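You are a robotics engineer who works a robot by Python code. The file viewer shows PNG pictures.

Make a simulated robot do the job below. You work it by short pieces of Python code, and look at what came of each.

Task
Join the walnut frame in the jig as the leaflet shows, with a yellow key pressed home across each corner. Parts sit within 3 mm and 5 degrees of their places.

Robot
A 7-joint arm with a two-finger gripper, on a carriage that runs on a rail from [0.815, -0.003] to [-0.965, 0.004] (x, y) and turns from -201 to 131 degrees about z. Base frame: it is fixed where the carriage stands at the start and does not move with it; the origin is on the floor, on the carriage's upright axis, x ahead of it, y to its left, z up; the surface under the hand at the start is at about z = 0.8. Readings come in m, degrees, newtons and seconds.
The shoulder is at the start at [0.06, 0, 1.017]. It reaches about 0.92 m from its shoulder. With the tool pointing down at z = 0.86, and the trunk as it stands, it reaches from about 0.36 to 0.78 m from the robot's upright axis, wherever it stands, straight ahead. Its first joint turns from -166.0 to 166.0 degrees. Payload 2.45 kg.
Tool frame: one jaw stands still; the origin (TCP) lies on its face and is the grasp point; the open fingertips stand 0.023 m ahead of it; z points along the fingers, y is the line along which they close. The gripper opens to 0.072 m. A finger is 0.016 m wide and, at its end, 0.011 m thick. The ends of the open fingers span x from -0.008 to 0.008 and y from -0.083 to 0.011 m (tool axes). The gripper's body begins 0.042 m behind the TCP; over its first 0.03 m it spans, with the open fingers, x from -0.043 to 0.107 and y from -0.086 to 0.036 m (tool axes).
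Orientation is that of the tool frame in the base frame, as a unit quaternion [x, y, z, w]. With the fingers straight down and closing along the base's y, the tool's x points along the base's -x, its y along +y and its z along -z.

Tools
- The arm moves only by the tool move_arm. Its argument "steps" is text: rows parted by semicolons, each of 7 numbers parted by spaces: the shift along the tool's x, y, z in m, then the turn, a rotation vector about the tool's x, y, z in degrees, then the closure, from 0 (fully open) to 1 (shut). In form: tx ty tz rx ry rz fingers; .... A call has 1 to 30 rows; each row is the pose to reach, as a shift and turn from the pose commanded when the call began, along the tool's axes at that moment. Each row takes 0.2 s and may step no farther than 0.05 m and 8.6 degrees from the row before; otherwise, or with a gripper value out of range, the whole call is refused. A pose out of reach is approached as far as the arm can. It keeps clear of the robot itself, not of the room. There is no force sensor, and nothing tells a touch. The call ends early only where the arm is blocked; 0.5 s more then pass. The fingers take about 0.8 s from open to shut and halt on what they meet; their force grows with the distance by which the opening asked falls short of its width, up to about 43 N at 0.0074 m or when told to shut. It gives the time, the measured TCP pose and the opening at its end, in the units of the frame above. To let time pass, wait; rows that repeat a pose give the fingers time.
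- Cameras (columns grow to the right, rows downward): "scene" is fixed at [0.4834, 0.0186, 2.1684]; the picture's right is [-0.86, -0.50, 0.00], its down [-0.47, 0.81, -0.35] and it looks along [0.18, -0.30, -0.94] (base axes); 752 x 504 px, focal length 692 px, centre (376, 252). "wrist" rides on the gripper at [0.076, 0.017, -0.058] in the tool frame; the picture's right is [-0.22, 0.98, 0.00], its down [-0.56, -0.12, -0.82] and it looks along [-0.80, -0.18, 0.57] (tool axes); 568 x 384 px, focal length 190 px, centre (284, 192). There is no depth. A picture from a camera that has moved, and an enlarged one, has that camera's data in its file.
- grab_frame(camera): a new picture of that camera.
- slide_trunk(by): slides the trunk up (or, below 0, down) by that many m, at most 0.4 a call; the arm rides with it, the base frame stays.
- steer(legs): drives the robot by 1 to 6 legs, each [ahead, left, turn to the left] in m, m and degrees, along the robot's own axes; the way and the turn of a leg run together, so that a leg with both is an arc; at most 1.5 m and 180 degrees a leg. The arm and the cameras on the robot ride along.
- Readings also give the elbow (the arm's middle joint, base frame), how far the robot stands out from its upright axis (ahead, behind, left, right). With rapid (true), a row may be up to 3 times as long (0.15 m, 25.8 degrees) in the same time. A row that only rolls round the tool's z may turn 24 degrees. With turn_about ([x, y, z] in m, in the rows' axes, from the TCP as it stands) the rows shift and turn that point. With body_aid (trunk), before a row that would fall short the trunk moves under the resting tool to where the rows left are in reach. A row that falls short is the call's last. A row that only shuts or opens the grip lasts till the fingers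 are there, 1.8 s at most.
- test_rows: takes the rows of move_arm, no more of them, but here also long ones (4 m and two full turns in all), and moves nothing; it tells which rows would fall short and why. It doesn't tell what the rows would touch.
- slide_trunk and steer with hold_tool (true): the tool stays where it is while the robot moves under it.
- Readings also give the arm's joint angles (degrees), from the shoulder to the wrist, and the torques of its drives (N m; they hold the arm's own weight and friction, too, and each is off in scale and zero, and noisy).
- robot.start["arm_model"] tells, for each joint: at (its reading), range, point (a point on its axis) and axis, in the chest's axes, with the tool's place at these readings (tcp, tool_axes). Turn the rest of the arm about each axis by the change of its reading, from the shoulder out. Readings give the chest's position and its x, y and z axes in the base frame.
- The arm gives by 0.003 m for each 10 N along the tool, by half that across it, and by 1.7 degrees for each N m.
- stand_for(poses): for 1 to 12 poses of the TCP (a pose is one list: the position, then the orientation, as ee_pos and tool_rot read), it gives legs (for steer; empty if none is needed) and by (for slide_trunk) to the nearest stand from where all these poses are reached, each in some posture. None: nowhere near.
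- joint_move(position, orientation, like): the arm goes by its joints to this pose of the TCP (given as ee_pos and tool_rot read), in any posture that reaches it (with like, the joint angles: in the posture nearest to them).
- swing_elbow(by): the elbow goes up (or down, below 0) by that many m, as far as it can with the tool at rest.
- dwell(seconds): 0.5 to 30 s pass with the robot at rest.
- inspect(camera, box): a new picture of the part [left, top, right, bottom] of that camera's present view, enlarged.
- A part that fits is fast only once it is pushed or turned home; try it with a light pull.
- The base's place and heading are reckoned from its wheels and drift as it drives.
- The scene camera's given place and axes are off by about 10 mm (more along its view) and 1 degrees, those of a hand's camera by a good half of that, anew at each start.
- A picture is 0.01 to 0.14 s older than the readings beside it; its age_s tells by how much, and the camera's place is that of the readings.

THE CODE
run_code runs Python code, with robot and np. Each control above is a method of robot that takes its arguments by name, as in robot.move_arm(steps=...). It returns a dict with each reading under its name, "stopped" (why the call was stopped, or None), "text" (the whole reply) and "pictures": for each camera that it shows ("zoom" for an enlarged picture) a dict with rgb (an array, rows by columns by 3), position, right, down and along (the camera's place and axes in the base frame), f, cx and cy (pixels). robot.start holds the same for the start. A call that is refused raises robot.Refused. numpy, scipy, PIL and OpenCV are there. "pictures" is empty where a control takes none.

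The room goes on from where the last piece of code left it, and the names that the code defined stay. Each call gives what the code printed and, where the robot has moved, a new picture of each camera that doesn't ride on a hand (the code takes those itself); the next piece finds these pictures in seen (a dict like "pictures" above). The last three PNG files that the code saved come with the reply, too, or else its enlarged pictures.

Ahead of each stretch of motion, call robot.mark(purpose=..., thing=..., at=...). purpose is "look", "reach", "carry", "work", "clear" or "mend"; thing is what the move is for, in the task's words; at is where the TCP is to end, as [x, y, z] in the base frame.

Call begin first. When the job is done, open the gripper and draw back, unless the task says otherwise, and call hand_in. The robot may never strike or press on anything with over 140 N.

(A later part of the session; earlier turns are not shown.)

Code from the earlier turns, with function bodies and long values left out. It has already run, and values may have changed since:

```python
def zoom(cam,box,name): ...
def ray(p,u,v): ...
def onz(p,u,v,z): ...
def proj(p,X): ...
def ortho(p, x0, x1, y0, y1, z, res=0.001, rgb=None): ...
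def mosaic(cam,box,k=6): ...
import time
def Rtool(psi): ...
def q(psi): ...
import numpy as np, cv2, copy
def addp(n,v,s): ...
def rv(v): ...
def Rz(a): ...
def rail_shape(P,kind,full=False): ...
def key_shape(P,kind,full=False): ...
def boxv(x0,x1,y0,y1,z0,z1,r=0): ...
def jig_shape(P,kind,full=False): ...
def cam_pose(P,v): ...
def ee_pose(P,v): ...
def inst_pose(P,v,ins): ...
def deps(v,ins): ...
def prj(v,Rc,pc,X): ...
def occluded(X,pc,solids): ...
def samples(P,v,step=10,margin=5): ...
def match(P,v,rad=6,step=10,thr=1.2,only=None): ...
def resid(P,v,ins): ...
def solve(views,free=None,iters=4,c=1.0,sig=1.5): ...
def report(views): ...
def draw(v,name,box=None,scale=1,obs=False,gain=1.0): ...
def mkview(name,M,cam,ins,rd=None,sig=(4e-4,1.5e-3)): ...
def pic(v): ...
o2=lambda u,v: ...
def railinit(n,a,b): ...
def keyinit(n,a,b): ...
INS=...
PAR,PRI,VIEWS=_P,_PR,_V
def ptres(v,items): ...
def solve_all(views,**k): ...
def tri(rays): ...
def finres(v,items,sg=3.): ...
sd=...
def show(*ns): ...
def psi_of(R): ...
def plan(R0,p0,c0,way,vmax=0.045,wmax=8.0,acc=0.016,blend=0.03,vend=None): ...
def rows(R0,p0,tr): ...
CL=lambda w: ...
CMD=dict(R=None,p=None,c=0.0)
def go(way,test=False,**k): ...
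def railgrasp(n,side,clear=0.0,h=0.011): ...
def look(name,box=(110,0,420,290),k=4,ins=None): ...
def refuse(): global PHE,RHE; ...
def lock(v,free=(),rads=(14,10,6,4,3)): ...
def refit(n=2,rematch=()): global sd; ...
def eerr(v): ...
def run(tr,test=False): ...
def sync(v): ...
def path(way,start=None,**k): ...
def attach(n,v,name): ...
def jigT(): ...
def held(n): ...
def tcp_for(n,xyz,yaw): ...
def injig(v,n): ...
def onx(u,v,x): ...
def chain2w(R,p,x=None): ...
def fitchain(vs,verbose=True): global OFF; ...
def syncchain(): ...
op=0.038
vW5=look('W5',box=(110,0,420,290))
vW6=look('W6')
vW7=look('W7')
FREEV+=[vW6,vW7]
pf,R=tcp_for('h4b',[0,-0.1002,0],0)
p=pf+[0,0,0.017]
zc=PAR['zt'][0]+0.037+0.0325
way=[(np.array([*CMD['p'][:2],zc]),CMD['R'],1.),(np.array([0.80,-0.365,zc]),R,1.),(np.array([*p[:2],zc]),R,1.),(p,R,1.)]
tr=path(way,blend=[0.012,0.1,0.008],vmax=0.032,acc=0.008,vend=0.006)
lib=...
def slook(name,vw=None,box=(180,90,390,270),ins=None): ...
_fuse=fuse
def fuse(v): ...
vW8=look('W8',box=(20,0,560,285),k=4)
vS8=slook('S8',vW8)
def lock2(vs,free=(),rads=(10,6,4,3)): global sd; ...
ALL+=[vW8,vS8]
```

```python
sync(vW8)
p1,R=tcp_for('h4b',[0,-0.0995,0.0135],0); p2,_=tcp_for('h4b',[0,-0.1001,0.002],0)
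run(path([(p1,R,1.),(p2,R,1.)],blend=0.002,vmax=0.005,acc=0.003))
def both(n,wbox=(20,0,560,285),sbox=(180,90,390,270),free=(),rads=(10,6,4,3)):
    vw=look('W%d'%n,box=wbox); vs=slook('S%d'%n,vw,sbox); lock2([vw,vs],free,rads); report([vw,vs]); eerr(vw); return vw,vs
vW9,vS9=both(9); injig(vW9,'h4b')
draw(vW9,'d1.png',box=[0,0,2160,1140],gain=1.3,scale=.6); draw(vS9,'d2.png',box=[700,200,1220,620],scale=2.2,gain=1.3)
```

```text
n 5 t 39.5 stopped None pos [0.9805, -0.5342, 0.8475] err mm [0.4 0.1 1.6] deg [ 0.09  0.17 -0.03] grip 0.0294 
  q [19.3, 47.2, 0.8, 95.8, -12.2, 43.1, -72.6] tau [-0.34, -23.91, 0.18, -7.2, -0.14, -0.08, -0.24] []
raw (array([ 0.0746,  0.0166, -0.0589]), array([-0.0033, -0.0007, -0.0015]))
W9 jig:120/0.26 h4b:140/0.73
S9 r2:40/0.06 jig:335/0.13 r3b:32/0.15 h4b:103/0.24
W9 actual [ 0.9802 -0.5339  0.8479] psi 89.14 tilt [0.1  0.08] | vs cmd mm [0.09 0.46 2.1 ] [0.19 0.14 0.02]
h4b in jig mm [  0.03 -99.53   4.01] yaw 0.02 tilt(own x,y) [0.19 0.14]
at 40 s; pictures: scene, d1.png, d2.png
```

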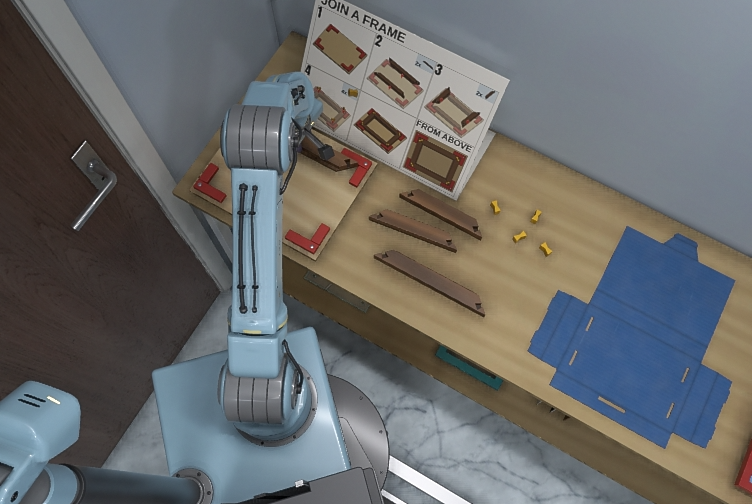

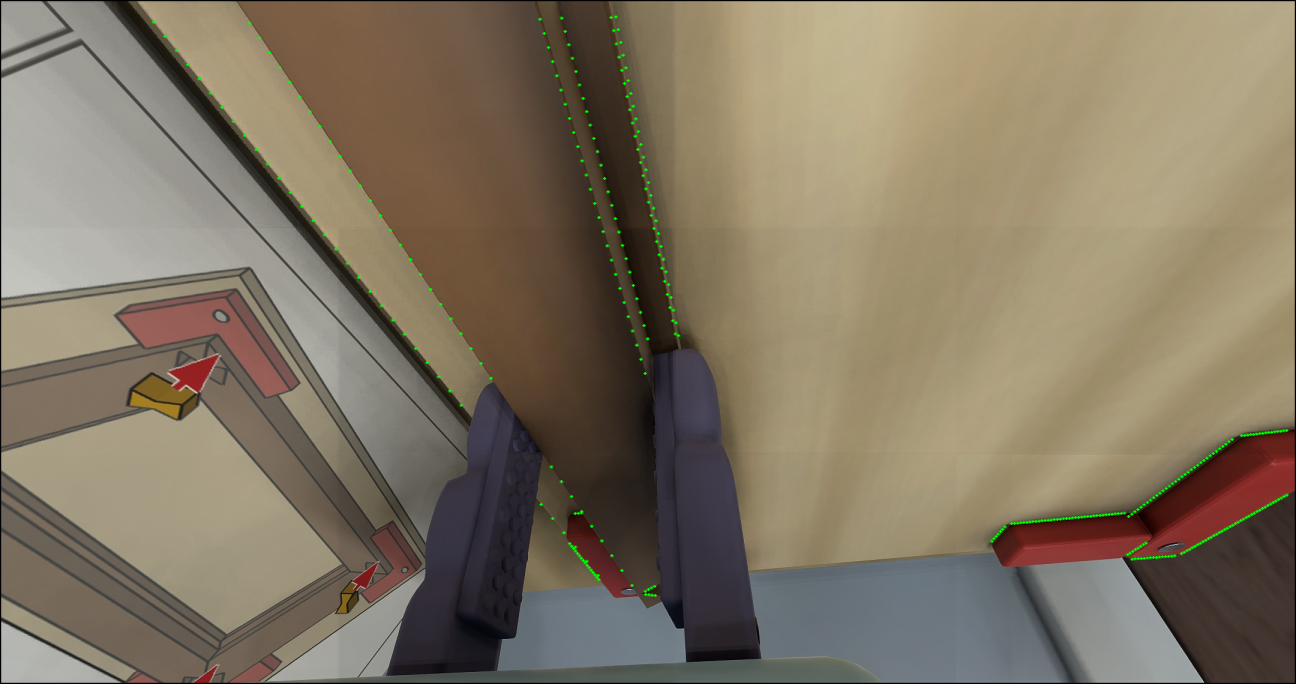

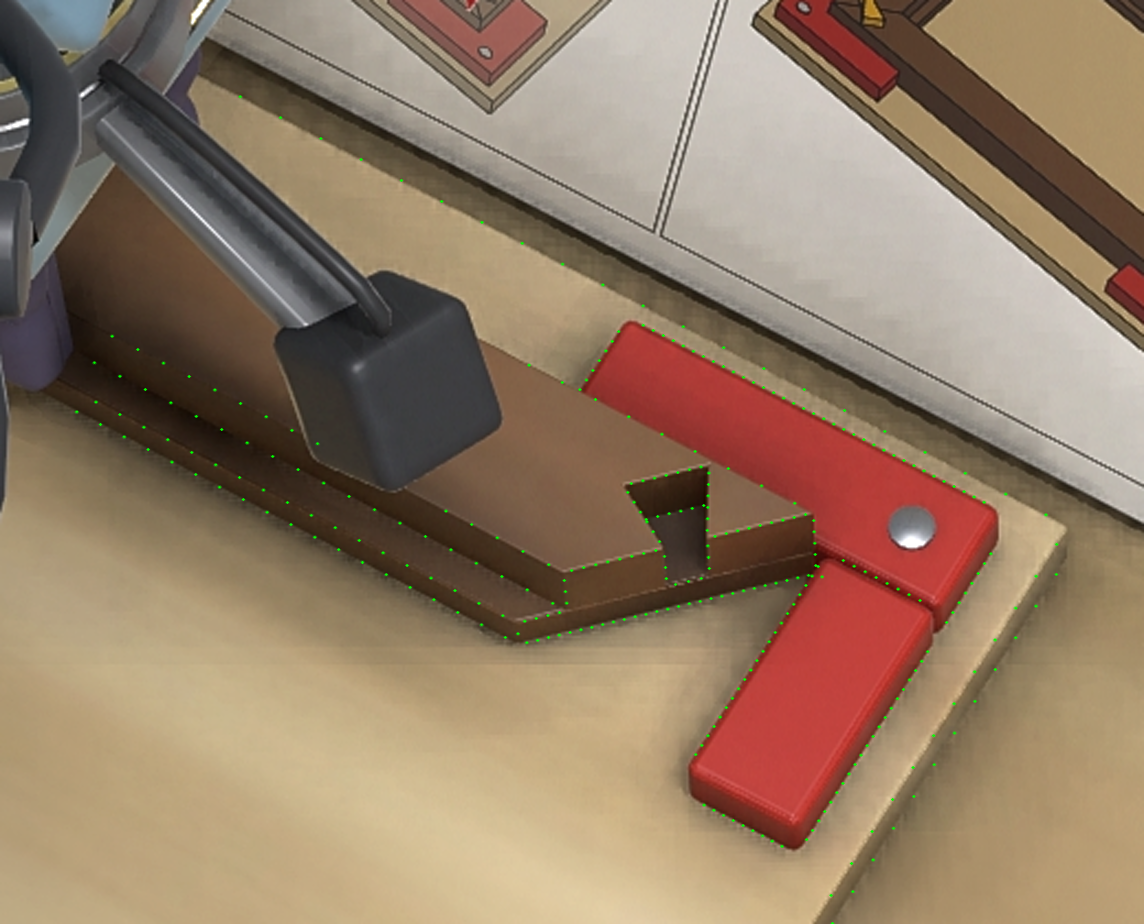

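```python
ALL+=[vW9,vS9]; sync(vW9)
p2,R=tcp_for('h4b',[0,-0.1002,-0.0005],0)
run(path([(p2,R,1.)],vmax=0.003,acc=0.002))
vW10,vS10=both(10); injig(vW10,'h4b')
```

```text
n 3 t 40.5 stopped None pos [0.9817, -0.5334, 0.8455] err mm [1.6 1.  2.1] deg [-0.13  0.29 -0.03] grip 0.0294 
  q [19.1, 47.5, 0.6, 96.0, -12.2, 42.2, -72.0] tau [-1.72, -22.49, 1.06, -6.31, 0.33, -0.06, -0.12] []
raw (array([ 0.0743,  0.0161, -0.0578]), array([ 0.0002, -0.0018,  0.0021]))
W10 jig:110/0.18 h4b:140/0.90
S10 r2:40/0.07 jig:335/0.13 r3b:32/0.15 h4b:105/0.34
W10 actual [ 0.9803 -0.534   0.8449] psi 89.10 tilt [-0.3   0.19] | vs cmd mm [0.21 0.44 1.57] [-0.21  0.24 -0.01]
h4b in jig mm [  0.06 -99.88   1.19] yaw -0.01 tilt(own x,y) [-0.21  0.24]
at 40 s; pictures: scene, 257_zoom.png, 258_zoom.png, 259_zoom.png
```

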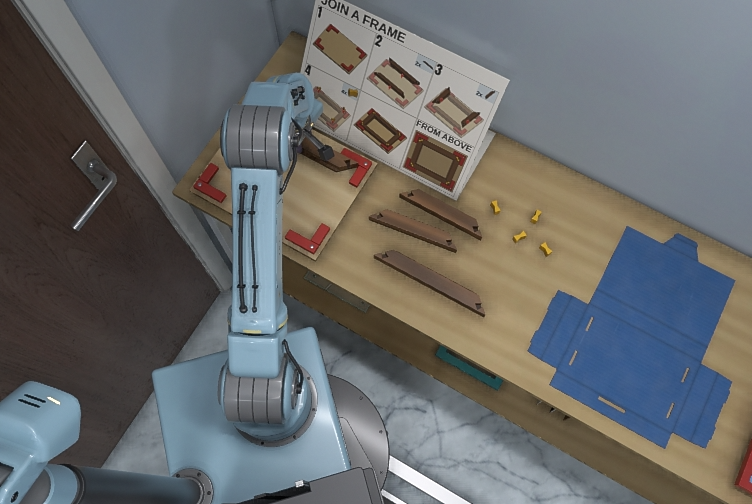

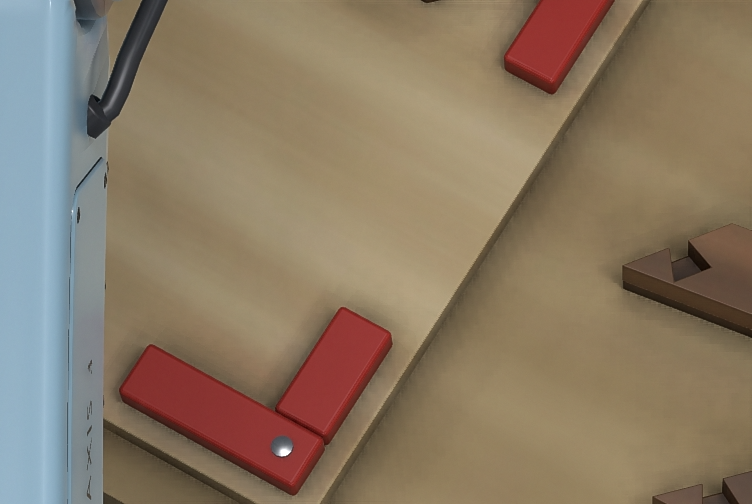

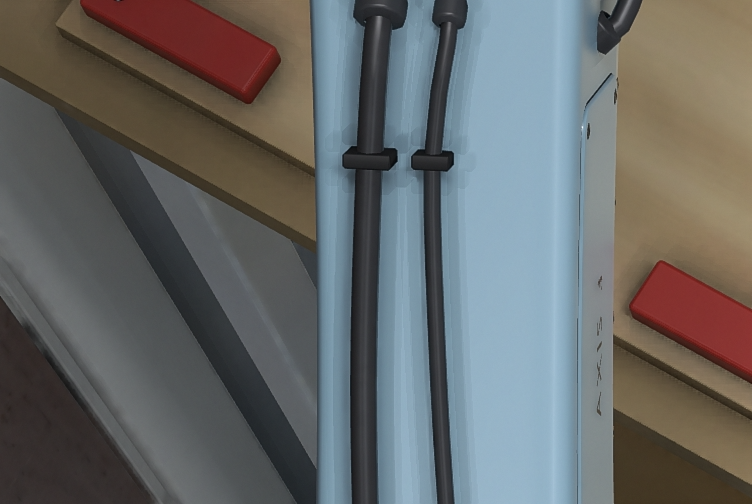

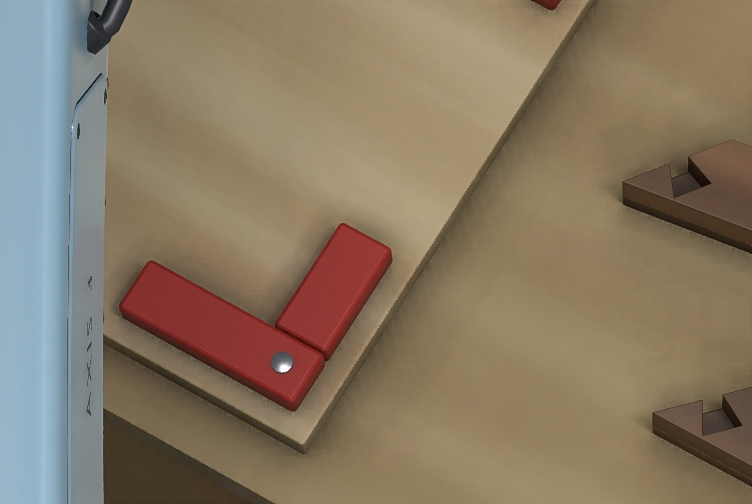

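```python
def regrip(n,new,vs,sig=[.001,.0005,.001,.005,.005,.005]):
    addp(new,PAR[n],sig); ins=INS.pop(n); INS[new]=(ins[0],new,'tool',ins[3])
    for v in vs: v['ins']=list(INS.values())
regrip('h4b','h4c',[vW10,vS10]); lock2([vW10,vS10],['h4c'],(4,3,3)); report([vW10,vS10]); show('h4b','h4c','ee_W10'); injig(vW10,'h4c'); eerr(vW10)
draw(vS10,'d2.png',box=[700,200,1220,620],scale=2.2,gain=1.3)
```

```text
W10 jig:111/0.31 h4c:140/0.13
S10 r2:40/0.07 jig:335/0.13 r3b:32/0.15 h4c:106/0.28
h4b [  1.46 -29.52  32.55  -1.62   0.97 -12.37] +- 
h4c [  1.43 -29.6   32.4    5.93   0.9   -9.94] +- [0.3  0.05 0.09 1.69 1.37 0.87]
ee_W10 [-1.43 -0.45 -0.59 -0.02  0.15  1.96] +- [0.27 0.12 0.1  0.8  1.06 0.85]
h4c in jig mm [   0.12 -100.12    1.15] yaw -0.12 tilt(own x,y) [-0.58  0.24]
W10 actual [ 0.9803 -0.5342  0.8448] psi 89.14 tilt [-0.24  0.19] | vs cmd mm [0.21 0.24 1.42] [-0.14  0.24  0.02]
at 40 s; pictures: d2.png
```

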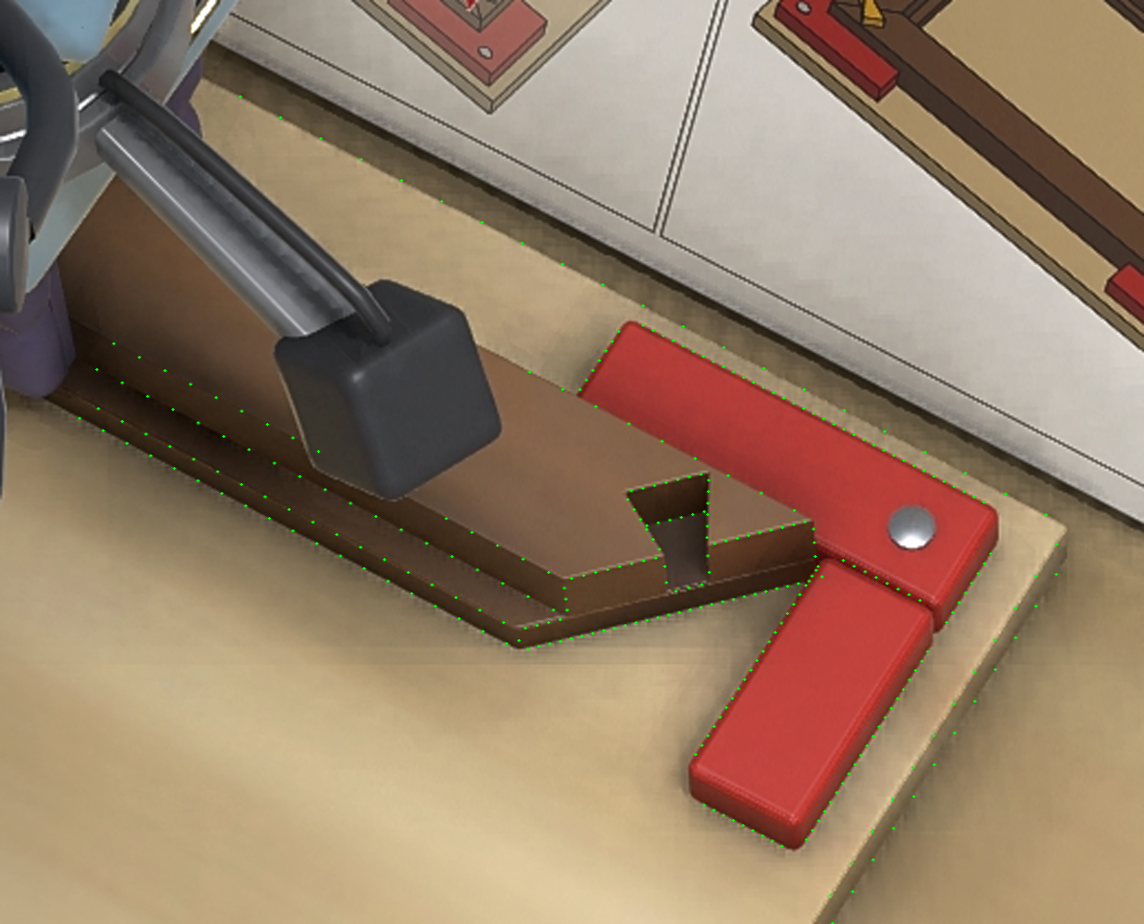

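```python
ALL+=[vW10,vS10]; FREEV+=[vW8,vW9]; fitchain(FREEV,True)
def release(n,new,v):
    Rj,pj=jigT(); R,p=inst_pose(PAR,v,INS[n]); R=Rj.T@R; k=INS.pop(n)[0]
    addp(new,[*(Rj.T@(p-pj))[:2],np.arctan2(R[1,0],R[0,0])],[.003,.003,.02]); INS[new]=(k,new,'board')
release('h4c','far',vW10)
op=0.044; p0,R0=CMD['p'].copy(),CMD['R'].copy()
robot.mark(purpose='clear',thing='first long side of the walnut frame',at=[float(x) for x in p0+[0,0.002,0.03]])
run([(p0,R0,CL(op)),(p0+[0,0.0015,0.003],R0,CL(op)),(p0+[0,0.002,0.014],R0,CL(op)),(p0+[0,0.002,0.028],R0,CL(op))])
syncchain()
p,R=railgrasp('r3b','outer',0.001,h=0.0108); p2,_=railgrasp('r3b','outer',0.004,h=0.0108); print(p,psi_of(R))
robot.mark(purpose='reach',thing='second long side of the walnut frame',at=[float(x) for x in p])
way=[(CMD['p']+[-0.03,0.012,0.012],CMD['R'],CL(op)),(p2+[0,0,0.05],R,CL(op)),(p2+[0,0,0.007],R,CL(op)),(p,R,CL(op))]
tr=path(way,blend=[0.02,0.03,0.005],vend=0.005); run([(a,b,CL(op)) for a,b,c in tr])
vW11=look('W11'); lock(vW11); report([vW11]); eerr(vW11)
vS11=slook('S11'); match(PAR,vS11,4); sd=solve([vS11],free=['far']); match(PAR,vS11,3); sd=solve([vS11],free=['far']); report([vS11]); show('far')
draw(vW11,'d1.png',box=[0,0,1240,1160],gain=1.3,scale=.7); draw(vS11,'d2.png',box=[300,30,1220,620],scale=1.4,gain=1.3)
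```

```text
OFF [-0.55  0.    0.77  0.15 -0.5   0.22]
W1 [ 0.32  0.05 -0.38] [ 0.   -0.01  0.03]
W2 [ 1.17 -1.76  1.62] [ 0.21 -0.07 -0.29]
W3 [ 0.17 -0.38 -0.3 ] [ 0.03 -0.18 -0.15]
W4 [2.07 1.48 0.6 ] [-0.24  0.07  0.22]
W5 [-0.16 -0.57  0.28] [ 0.01  0.02 -0.17]
W6 [-1.02 -0.49 -0.27] [-0.01  0.01 -0.16]
W7 [-0.17  0.21  0.18] [ 0.01  0.09 -0.14]
W8 [-0.71  0.46 -2.1 ] [-0.14 -0.13  0.02]
W9 [-0.59  0.89  0.01] [0.05 0.   0.05]
n 4 t 42.0 stopped None pos [0.9824, -0.5331, 0.8699] err mm [ 2.3 -0.7 -1.5] deg [-0.02  0.28 -0.03] grip 0.044 
  q [19.1, 44.8, 0.8, 96.0, -13.0, 45.4, -72.9] tau [-0.6, -23.26, -0.32, -6.27, -0.09, -0.16, -0.1] []
[ 0.5883 -0.4003  0.8341] 90.12697954033592
n 16 t 45.5 stopped None pos [0.5886, -0.4003, 0.8351] err mm [ 0.3 -0.   1. ] deg [ 0.11  0.23 -0.01] grip 0.044 
  q [70.2, 36.2, 3.0, 130.4, -12.5, 15.7, -107.8] tau [-0.71, -18.22, 0.8, -3.89, -0.07, -0.2, -0.16] []
raw (array([ 0.0748,  0.0171, -0.0566]), array([-0.0014, -0.0026,  0.0011]))
W11 r2:146/0.23 r1:42/0.23 jig:60/0.32 r3b:95/0.23
W11 actual [ 0.5886 -0.3994  0.8343] psi 90.01 tilt [0.11 0.13] | vs cmd mm [0.33 0.89 0.19] [ 0.11  0.13 -0.12]
S11 jig:452/0.15 far:249/0.14
far [   0.72 -100.45   -1.86] +- [0.14 0.04 0.67]
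at 46 s; pictures: scene, d1.png, d2.png
```

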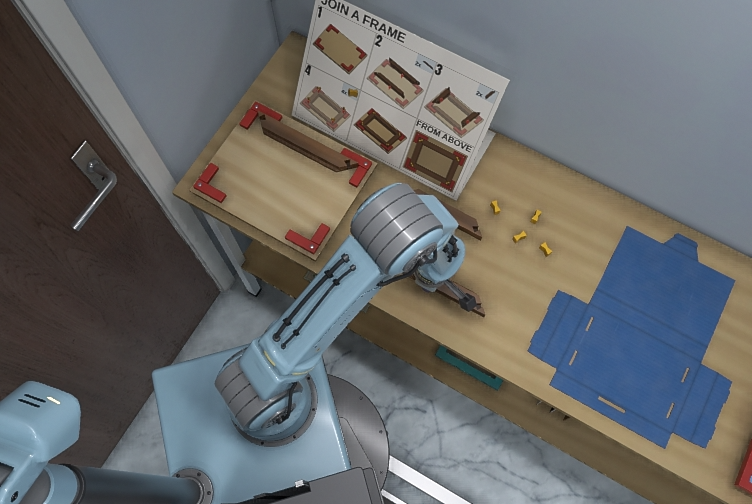

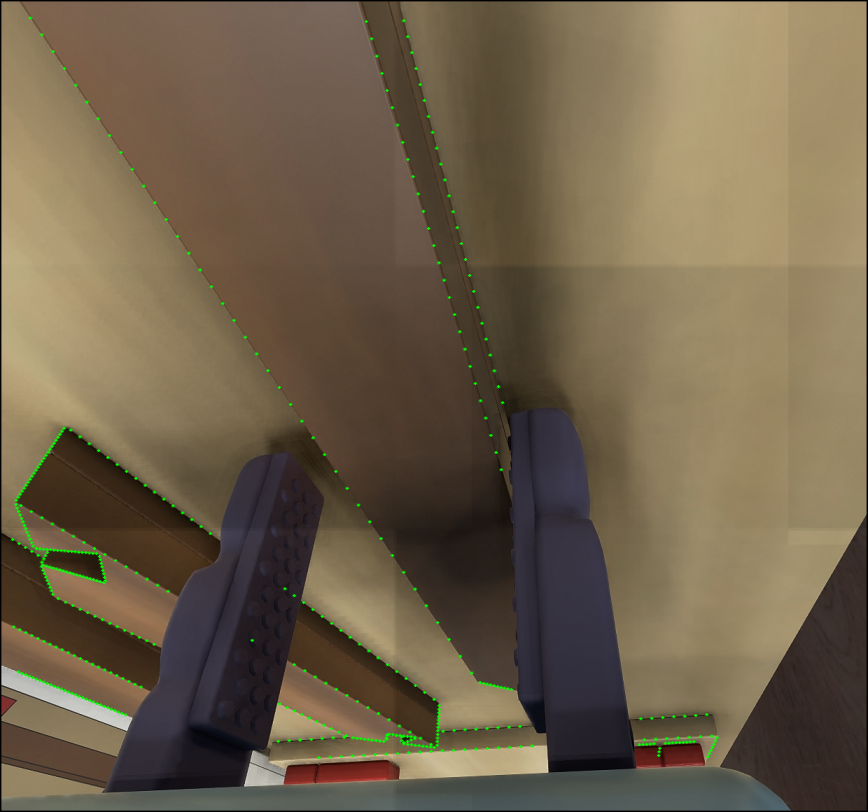

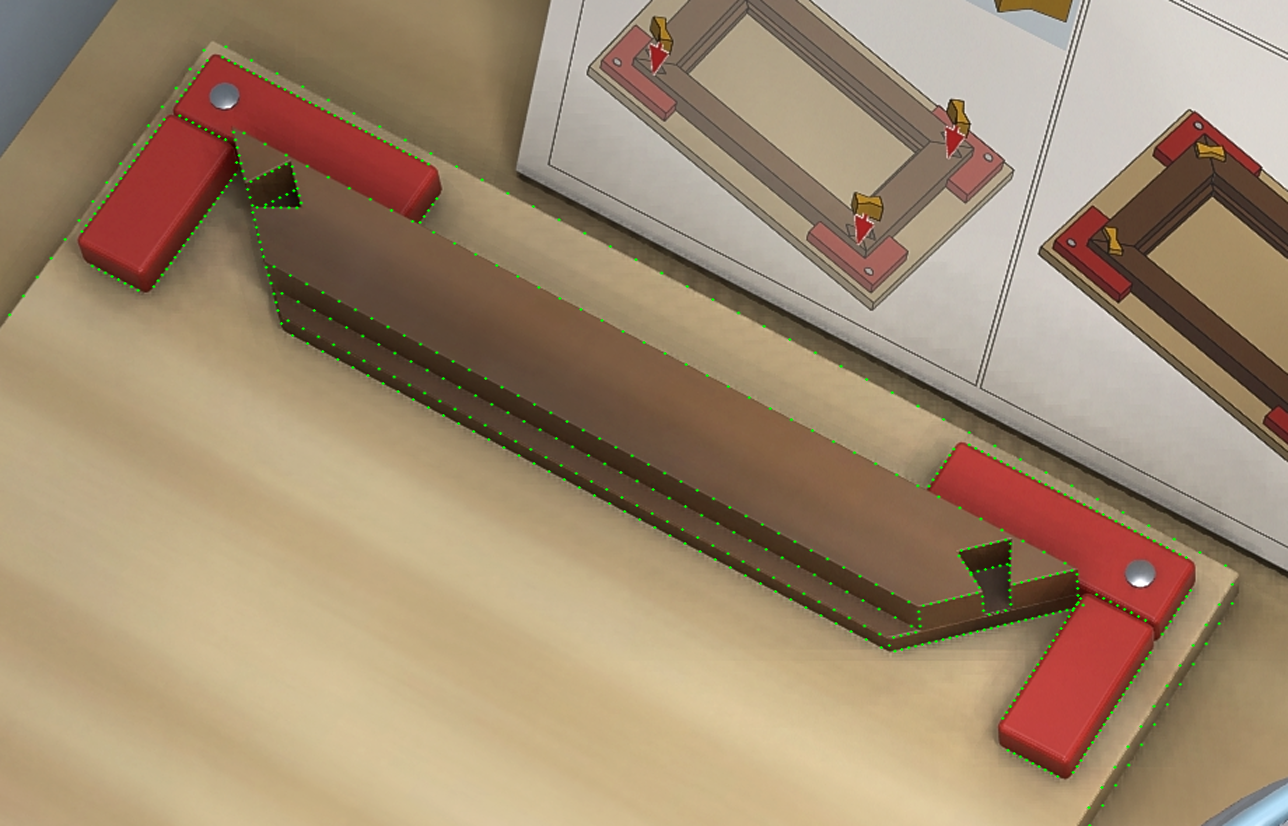

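```python
addp('bz',0,.0007)
lib=lib.replace("pj+Rj@np.array([a[0],a[1],0])","pj+Rj@np.array([a[0],a[1],P['bz'][0]])").replace("d+=['jig','jigd']","d+=['jig','jigd','bz']"); exec(lib)
ALL+=[vW11,vS11]; refit(2,[vW11]); FREEV.append(vW11); fitchain(FREEV,False); syncchain(); show('far','bz','jig','zt')
p0,R0=CMD['p']+[0,-0.001,0],CMD['R'].copy()
robot.mark(purpose='reach',thing='second long side of the walnut frame',at=[float(x) for x in p0])
run([(p0,R0,CL(op)),(p0,R0,1.0)])
attach('r3b',vW11,'h3'); PAR['h3'][1]=0; PRI['h3']=(PAR['h3'].copy(),np.array([.001,.001,.001,.01,.006,.01])); vW11['ins']=[i for i in vW11['ins'] if i[1]!='h3']+[('long','r3b','table')]
vW12=look('W12'); vW12['skip']=['h3']; lock(vW12); vW12['skip']=[]; lock(vW12,free=['h3']); report([vW12]); eerr(vW12); print(PAR['h3']*1000)
draw(vW12,'d1.png',box=[0,0,1240,1160],gain=1.3,scale=.7)
```

```text
far [   0.64 -100.45   -1.88] +- [0.27 0.28 0.7 ]
bz [0.35] +- [0.65]
jig [ 978.89 -463.52   -2.19] +- [0.55 0.42 0.87]
zt [800.37] +- [0.49]
n 2 t 46.4 stopped None pos [0.5893, -0.4017, 0.8341] err mm [ 0.9 -0.5 -0.1] deg [0.1  0.22 0.  ] grip 0.0295 
  q [70.1, 36.3, 3.1, 130.1, -12.5, 15.9, -107.7] tau [-0.59, -18.66, 0.07, -3.87, -0.07, -0.1, -0.24] []
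raw (array([ 0.0741,  0.0171, -0.0591]), array([-0.0002, -0.0009,  0.0016]))
W12 r2:142/0.21 r1:67/0.17 jig:51/0.27 h3:88/0.11
W12 actual [ 0.5887 -0.4013  0.8345] psi 90.00 tilt [0.1  0.19] | vs cmd mm [ 0.3  -0.03  0.26] [ 0.08  0.18 -0.11]
[ 0.4318  0.2395 33.8908 -3.6019 -0.3093 -0.1659]
at 46 s; pictures: scene, d1.png
```

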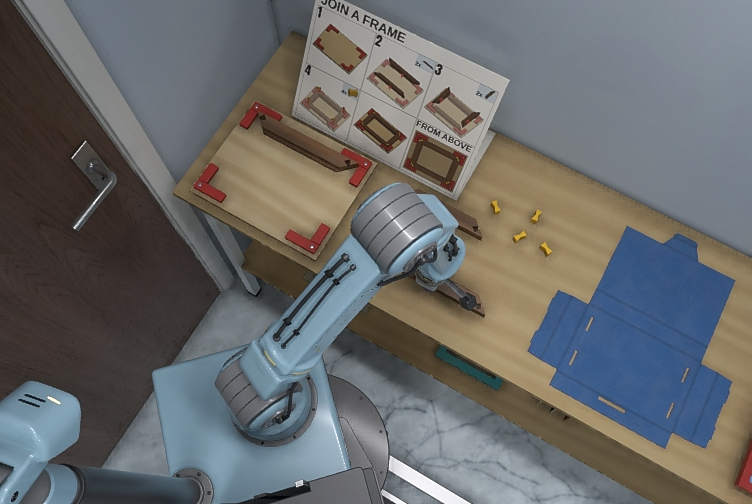

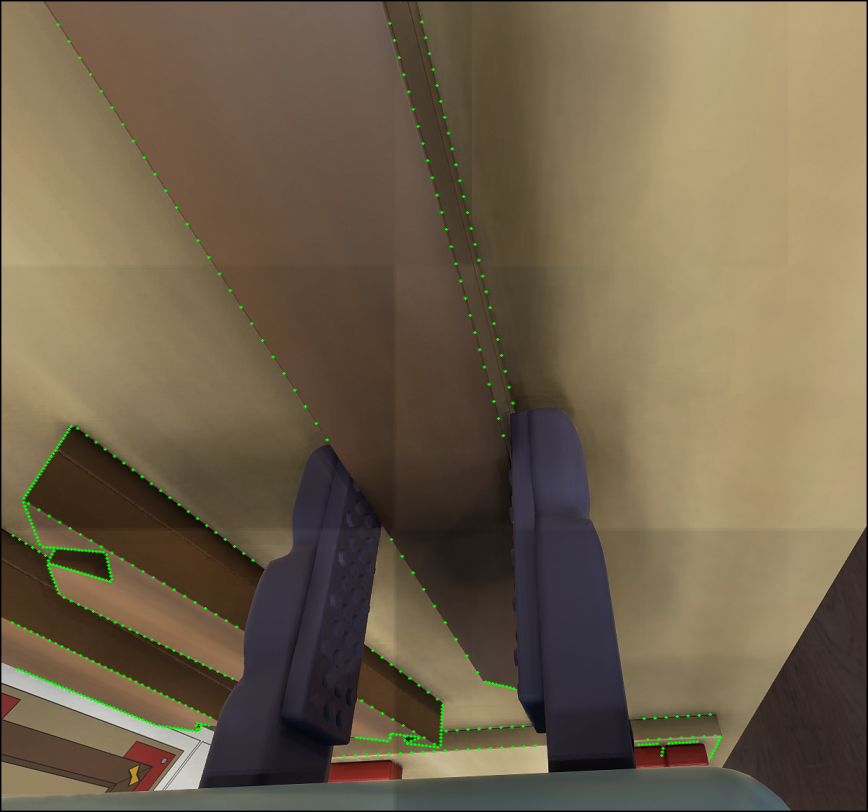

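```python
ALL.append(vW12)
TN=[0.0003,0.1001]
pf,R=tcp_for('h3',[*TN,0],np.pi); p=pf+[0,0,0.018]; print(p,psi_of(R))
zc=PAR['zt'][0]+0.038+0.034
way=[(np.array([*CMD['p'][:2],zc]),CMD['R'],1.),(np.array([*p[:2],zc]),R,1.),(p,R,1.)]
tr=path(way,blend=[0.012,0.008],vmax=0.034,acc=0.007,vend=0.005)
robot.mark(purpose='carry',thing='second long side of the walnut frame',at=[float(x) for x in pf])
run(tr)
vW13,vS13=both(13,free=['h3']); injig(vW13,'h3'); show('h3')
draw(vW13,'d1.png',box=[0,0,2160,1140],gain=1.3,scale=.6); draw(vS13,'d2.png',box=[0,300,1100,1080],scale=1.1,gain=1.3)
```

```text
[ 0.9799 -0.3636  0.8633] 89.69601833060605
n 19 t 50.5 stopped None pos [0.982, -0.3639, 0.8646] err mm [ 2.1 -0.3  1.3] deg [-0.01 -0.04 -0.04] grip 0.0288 
  q [5.3, 33.2, -3.2, 126.2, -1.5, 23.9, -62.2] tau [-0.09, -18.38, -0.19, -5.04, -0.13, -0.08, -0.27] []
raw (array([ 0.0758,  0.0171, -0.0587]), array([-0.0011, -0.0004, -0.0003]))
W13 jig:68/0.32 far:223/0.28 h3:83/0.06
S13 r2:40/0.06 jig:329/0.14 far:249/0.13 h3:75/0.22
W13 actual [ 0.9812 -0.3635  0.8641] psi 89.60 tilt [0.05 0.14] | vs cmd mm [1.32 0.1  0.79] [ 0.15 -0.02 -0.1 ]
h3 in jig mm [  1.4  100.33  18.77] yaw 179.90 tilt(own x,y) [-0.16  0.03]
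h3 [ 0.66  0.28 33.92 -3.78 -0.47 -0.1 ] +- [0.31 0.08 0.17 2.   3.23 1.69]
at 51 s; pictures: scene, d1.png, d2.png
```

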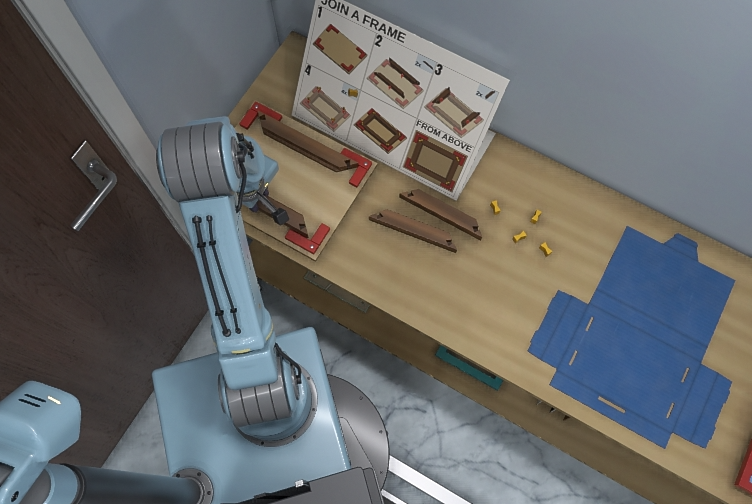

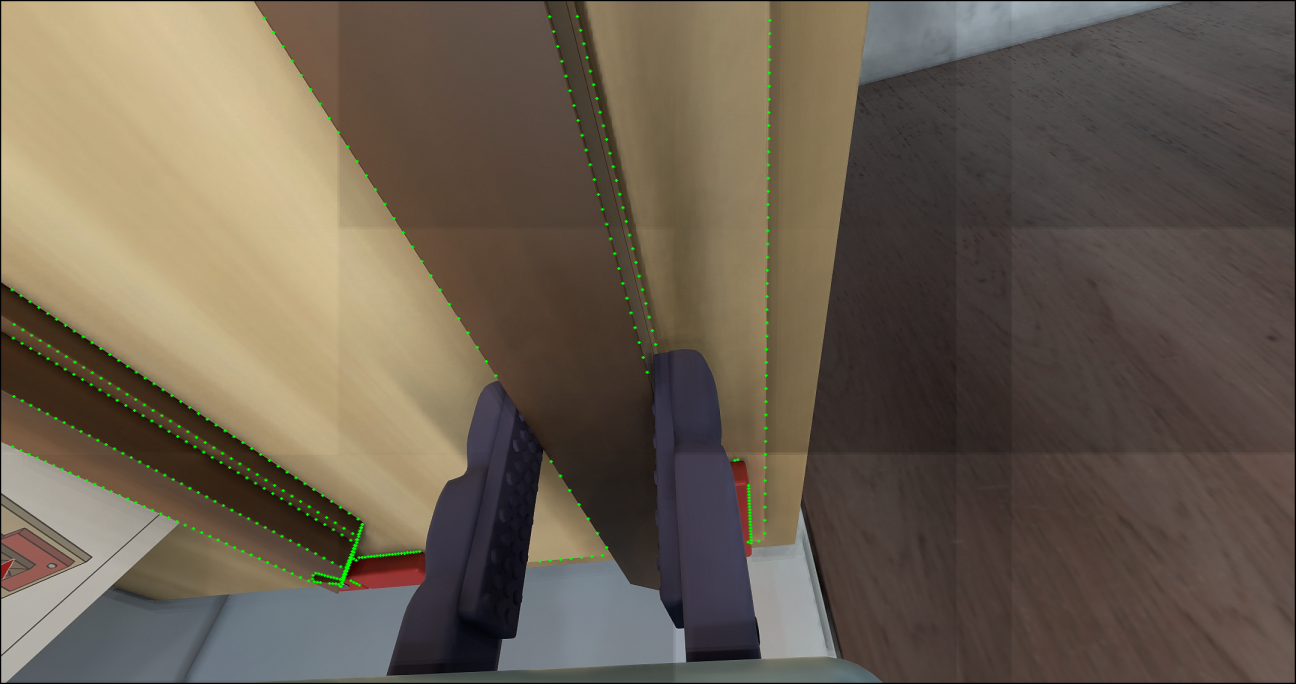

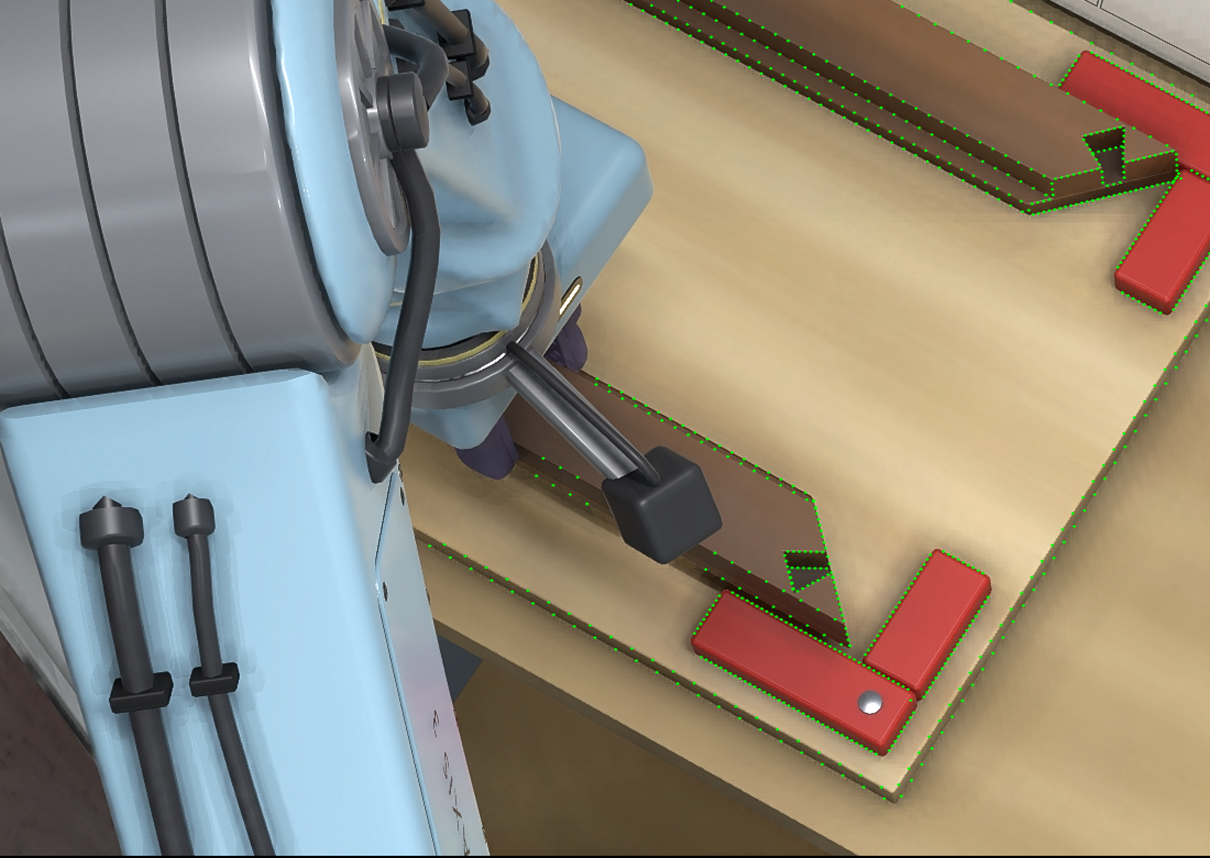

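```python
ALL+=[vW13,vS13]; refuse(); refit(2,[vW13,vS13]); show('far','bz','jigd','he'); injig(vW13,'h3'); sync(vW13)
p1,R=tcp_for('h3',[0.0002,0.0993,0.0135],np.pi); p2,_=tcp_for('h3',[0.0002,0.1000,0.0025],np.pi)
run(path([(p1,R,1.),(p2,R,1.)],blend=0.002,vmax=0.005,acc=0.003))
vW14,vS14=both(14); injig(vW14,'h3')
draw(vS14,'d2.png',box=[400,550,1000,1080],scale=1.6,gain=1.3)
```

```text
far [   0.61 -100.42   -1.83] +- [0.15 0.13 0.5 ]
bz [0.4] +- [0.23]
jigd [160.17 129.91  11.04 131.11 100.82  20.91  50.63  45.53  13.07   1.9 ] +- [0.14 0.11 0.06 0.12 0.1  0.08 0.09 0.09 0.09 0.15]
he [ 0.97 -5.05  4.43  0.31  4.6   1.28] +- [0.41 0.29 0.4  0.52 0.53 0.91]
h3 in jig mm [  1.47 100.31  18.76] yaw 179.91 tilt(own x,y) [-0.15  0.05]
n 5 t 51.8 stopped None pos [0.9783, -0.3637, 0.8461] err mm [-1.8  0.  -1.7] deg [ 0.03 -0.09 -0.05] grip 0.0288 
  q [6.0, 35.5, -2.6, 126.7, -0.6, 20.6, -61.7] tau [-0.27, -19.25, -0.33, -4.1, -0.04, 0.04, -0.17] []
raw (array([ 0.075 ,  0.0157, -0.0582]), array([-0.0007, -0.0012, -0.0018]))
W14 jig:59/0.19 far:220/0.27 h3:88/0.11
S14 r2:40/0.06 jig:329/0.13 far:249/0.12 h3:69/0.21
W14 actual [ 0.979  -0.3634  0.8467] psi 89.64 tilt [0.05 0.17] | vs cmd mm [-1.13  0.34 -1.04] [ 0.19 -0.04 -0.06]
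h3 in jig mm [ -0.91 100.46   1.46] yaw 179.94 tilt(own x,y) [-0.19  0.04]
at 52 s; pictures: scene, d2.png
```

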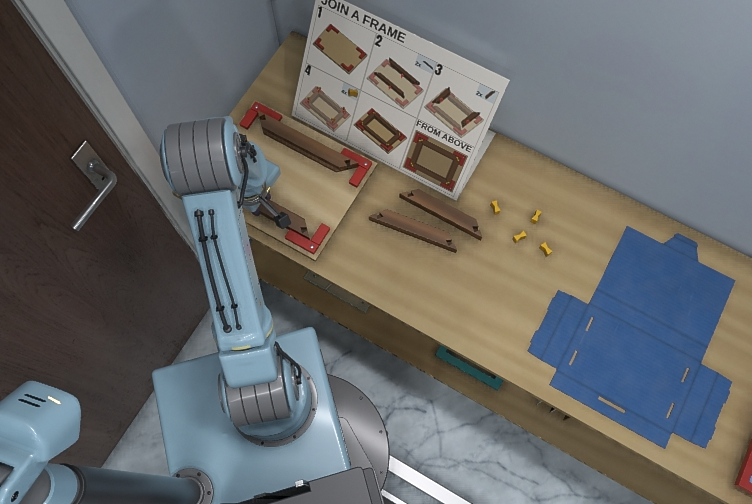

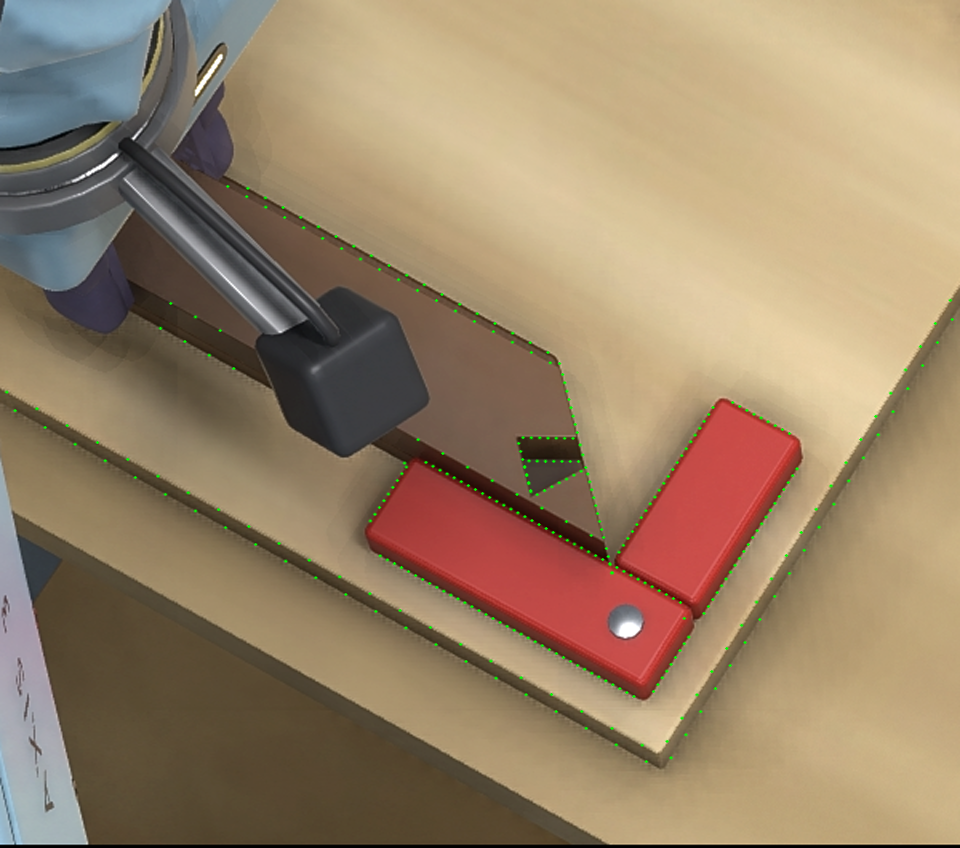

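```python
ALL+=[vW14,vS14]; FREEV+=[vW12,vW13,vW14]; fitchain(FREEV,True); sync(vW14)
p2,R=tcp_for('h3',[0.0003,0.1000,0.0001],np.pi); p0=CMD['p'].copy()
run([(np.array([*p2[:2],p0[2]-0.0003]),R,1.),(p2,R,1.)])
vW15,vS15=both(15); injig(vW15,'h3')
draw(vS15,'d2.png',box=[400,550,1000,1080],scale=1.0,gain=1.3)
```

```text
OFF [-0.17  0.08  0.81  0.78 -0.12 -0.11]
W1 [-0.05 -0.13 -0.42] [-0.07 -0.01  0.07]
W2 [ 0.88 -2.08  1.4 ] [ 0.14 -0.08 -0.25]
W3 [-0.11 -0.69 -0.52] [-0.03 -0.18 -0.12]
W4 [2.08 1.69 0.77] [-0.3   0.06  0.26]
W5 [-0.29 -0.64  0.18] [-0.04  0.01 -0.12]
W6 [-1.32 -0.75 -0.43] [-0.06  0.02 -0.12]
W7 [-0.46 -0.07  0.01] [-0.05  0.09 -0.1 ]
W8 [-0.67  0.44 -2.09] [-0.15 -0.15  0.05]
W9 [-0.55  0.87  0.01] [ 0.04 -0.01  0.08]
W11 [0.2  0.57 0.04] [ 0.05  0.13 -0.07]
W12 [ 0.2  -0.12  0.19] [ 0.04  0.19 -0.09]
W13 [1.12 0.09 0.75] [ 0.09 -0.01 -0.07]
W14 [-0.01  0.46 -0.3 ] [ 0.28 -0.05 -0.13]
n 2 t 52.5 stopped None pos [0.9781, -0.3653, 0.8463] err mm [-2.1 -1.6  0.9] deg [-0.2  -0.09  0.07] grip 0.0288 
  q [5.4, 35.6, -3.0, 126.6, -0.7, 20.5, -61.3] tau [-0.64, -18.37, 0.68, -4.48, -0.01, -0.26, -0.29] []
raw (array([ 0.074 ,  0.0182, -0.0599]), array([0.0003, 0.0008, 0.0004]))
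W15 jig:59/0.22 far:220/0.27 h3:88/0.23
S15 r2:40/0.07 jig:328/0.12 far:248/0.12 h3:75/0.15
W15 actual [ 0.9798 -0.3635  0.8465] psi 89.68 tilt [-0.18  0.28] | vs cmd mm [-0.36  0.22  1.15] [-0.04  0.07 -0.03]
h3 in jig mm [ -0.1  100.2    1.25] yaw 179.97 tilt(own x,y) [ 0.04 -0.07]
at 53 s; pictures: scene, d2.png
```

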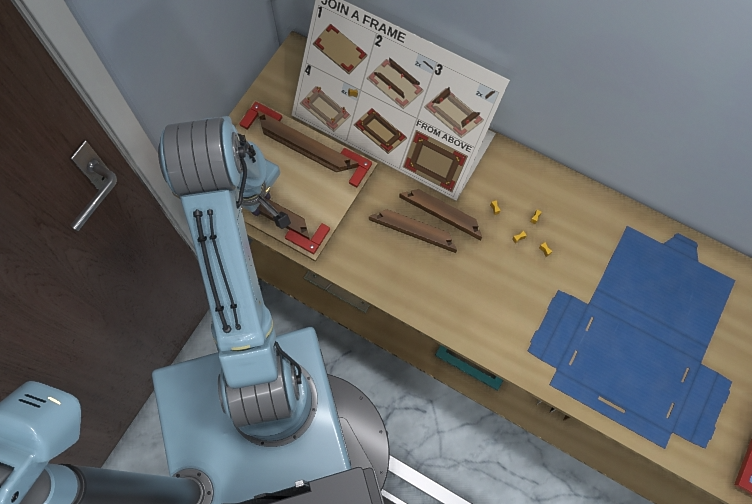

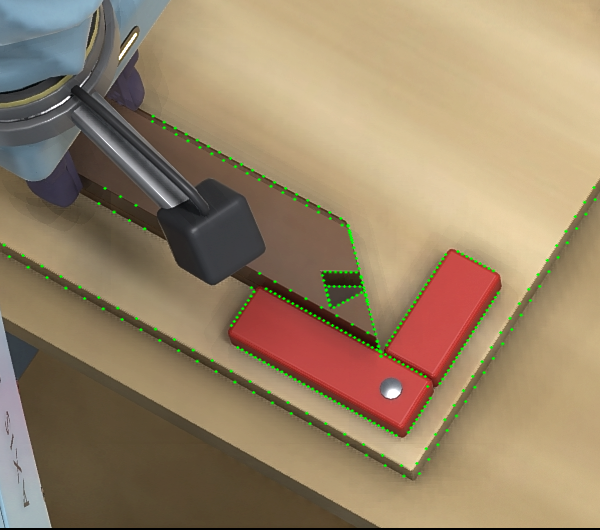

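```python
lib=lib.replace("V=np.array(sum([boxv(*b,r=(r if k else 0)) for k,b in enumerate(bs)],[]))","V=np.array(sum([boxv(*b,r=(r if k else P['jigd'][10])) for k,b in enumerate(bs)],[]))")
lib=lib.replace("bx,by,tb,ix,iy,bw,la,lb,hb,r=P['jigd']","bx,by,tb,ix,iy,bw,la,lb,hb,r,rb=P['jigd']")
lib=lib.replace("    E=[(i,j,None) for i,j,_ in BE[:8]]\n    for k in range(1,9)","    E=[]\n    for k in range(0,9)")
lib=lib.replace("pr=[([v[:2] for v in np.array(boxv(*b,r=(r if k else 0)))[:4]],b[4]+(r if k else 0),b[5]-(r if k else 0)) for k,b in enumerate(bs)]","pr=[([v[:2] for v in np.array(boxv(*b,r=(r if k else rb)))[:4]],b[4]+(r if k else rb),b[5]-(r if k else rb)) for k,b in enumerate(bs)]")
lib=lib.replace("off=nn*P['jigd'][9]","off=nn*P['jigd'][9 if i>=8 else 10]").replace("r=r-ob['sg']*P['jigd'][9]*v['f']","r=r-ob['sg']*np.where(ob['i']>=8,P['jigd'][9],P['jigd'][10])*v['f']")
exec(lib)
j=PAR['jigd'].copy(); addp('jigd',[j[0]+.0003,j[1]+.0003,.012,j[3],j[4],j[5],j[6],j[7],.012,.0015,.001],[.003]*9+[.0005,.0007]); addp('bz',0,.001)
ALL+=[vW15,vS15]
t0=time.time()
for it in range(2):
    for v in ALL: match(PAR,v,4 if it==0 else 3,only=['jig'])
    sd=solve(ALL,c=.75,iters=3)
print(time.time()-t0); report(ALL); show('jigd','bz','jig','zt','far','rail','Ll','Ls','he'); injig(vW15,'h3'); injig(vW14,'h3'); injig(vW10,'h4c')
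draw(vW5,'d1.png',box=[0,850,1000,1130],gain=1.2,scale=1.5,obs=True)
```

```text
9.568349599838257
S0 r4:270/0.21 r3:197/0.18 r2:186/0.14 r1:186/0.16 jig:401/0.10 k1:21/0.15 k2:19/0.17 k3:21/0.27 k4:21/0.13
W0 r4:147/0.35 r3:138/0.17 r2:99/0.09 r1:104/0.11 jig:70/0.15 k1:18/0.16 k2:21/0.24 k3:21/0.18 k4:24/0.26
W1 r4:114/0.57 r3:170/0.19 r2:115/0.12 r1:128/0.11 jig:81/0.12 k1:16/0.13 k3:24/0.30
W2 r4:163/0.53 r3:168/0.10 r2:93/0.18 r1:56/0.23 jig:61/0.13
W3 r3:107/0.09 r2:105/0.27 r1:56/0.19 jig:25/0.32 h4:148/0.33
W4 jig:79/0.07
S1 r4b:271/0.15 r3b:197/0.14 r2:186/0.14 r1:185/0.18 k1:21/0.15 k2:19/0.19 k3:21/0.19 k4:21/0.14
W5 r2:86/0.22 jig:103/0.20 r4b:222/0.24 r3b:105/0.11
W6 r2:78/0.27 r1:41/0.23 jig:19/0.18 r3b:90/0.14 r4c:163/0.16
W7 r2:87/0.20 r1:50/0.19 jig:26/0.12 r3b:106/0.12 h4b:142/0.30
W8 jig:131/0.10 h4b:139/0.14
S8 r2:40/0.08 jig:272/0.10 r3b:32/0.14 h4b:106/0.24
W9 jig:117/0.08 h4b:140/0.52
S9 r2:40/0.09 jig:271/0.10 r3b:32/0.14 h4b:103/0.20
W10 jig:116/0.25 h4c:140/0.17
S10 r2:40/0.08 jig:273/0.10 r3b:32/0.14 h4c:106/0.49
W11 r2:146/0.25 r1:42/0.18 jig:32/0.19 r3b:95/0.27
S11 jig:373/0.10 far:249/0.12
W12 r2:142/0.24 r1:67/0.16 jig:25/0.11 h3:88/0.43
W13 jig:70/0.17 far:223/0.28 h3:83/0.16
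S13 r2:40/0.09 jig:270/0.11 far:249/0.13 h3:75/0.29
W14 jig:60/0.20 far:220/0.24 h3:88/0.12
S14 r2:40/0.08 jig:267/0.10 far:249/0.12 h3:69/0.18
W15 jig:60/0.33 far:220/0.28 h3:88/0.16
S15 r2:40/0.09 jig:267/0.10 far:248/0.12 h3:75/0.13
jigd [159.7  129.61  12.03 130.43 100.3   21.42  50.44  45.42  12.14   2.39   0.79] +- [0.14 0.11 0.1  0.11 0.09 0.07 0.08 0.08 0.13 0.19 0.2 ]
bz [0.18] +- [0.13]
jig [ 977.98 -463.82   -3.69] +- [0.45 0.35 0.74]
zt [800.21] +- [0.42]
far [   0.58 -100.04   -1.61] +- [0.09 0.09 0.36]
rail [29.63  6.06 21.58  7.85 21.46  3.62  7.19 12.81 13.57] +- [0.03 0.01 0.03 0.03 0.03 0.04 0.05 0.03 0.1 ]
Ll [258.76] +- [0.2]
Ls [198.94] +- [0.17]
he [ 0.58 -5.14  4.67 -0.13  4.61  2.62] +- [0.4  0.28 0.39 0.5  0.49 0.84]
h3 in jig mm [ 0.14 99.92  0.64] yaw -179.99 tilt(own x,y) [ 0.1  -0.05]
h3 in jig mm [ -0.64 100.19   0.89] yaw 179.96 tilt(own x,y) [-0.14  0.06]
h4c in jig mm [   0.95 -100.32   -0.58] yaw -0.04 tilt(own x,y) [-0.4   0.05]
at 53 s; pictures: d1.png
```

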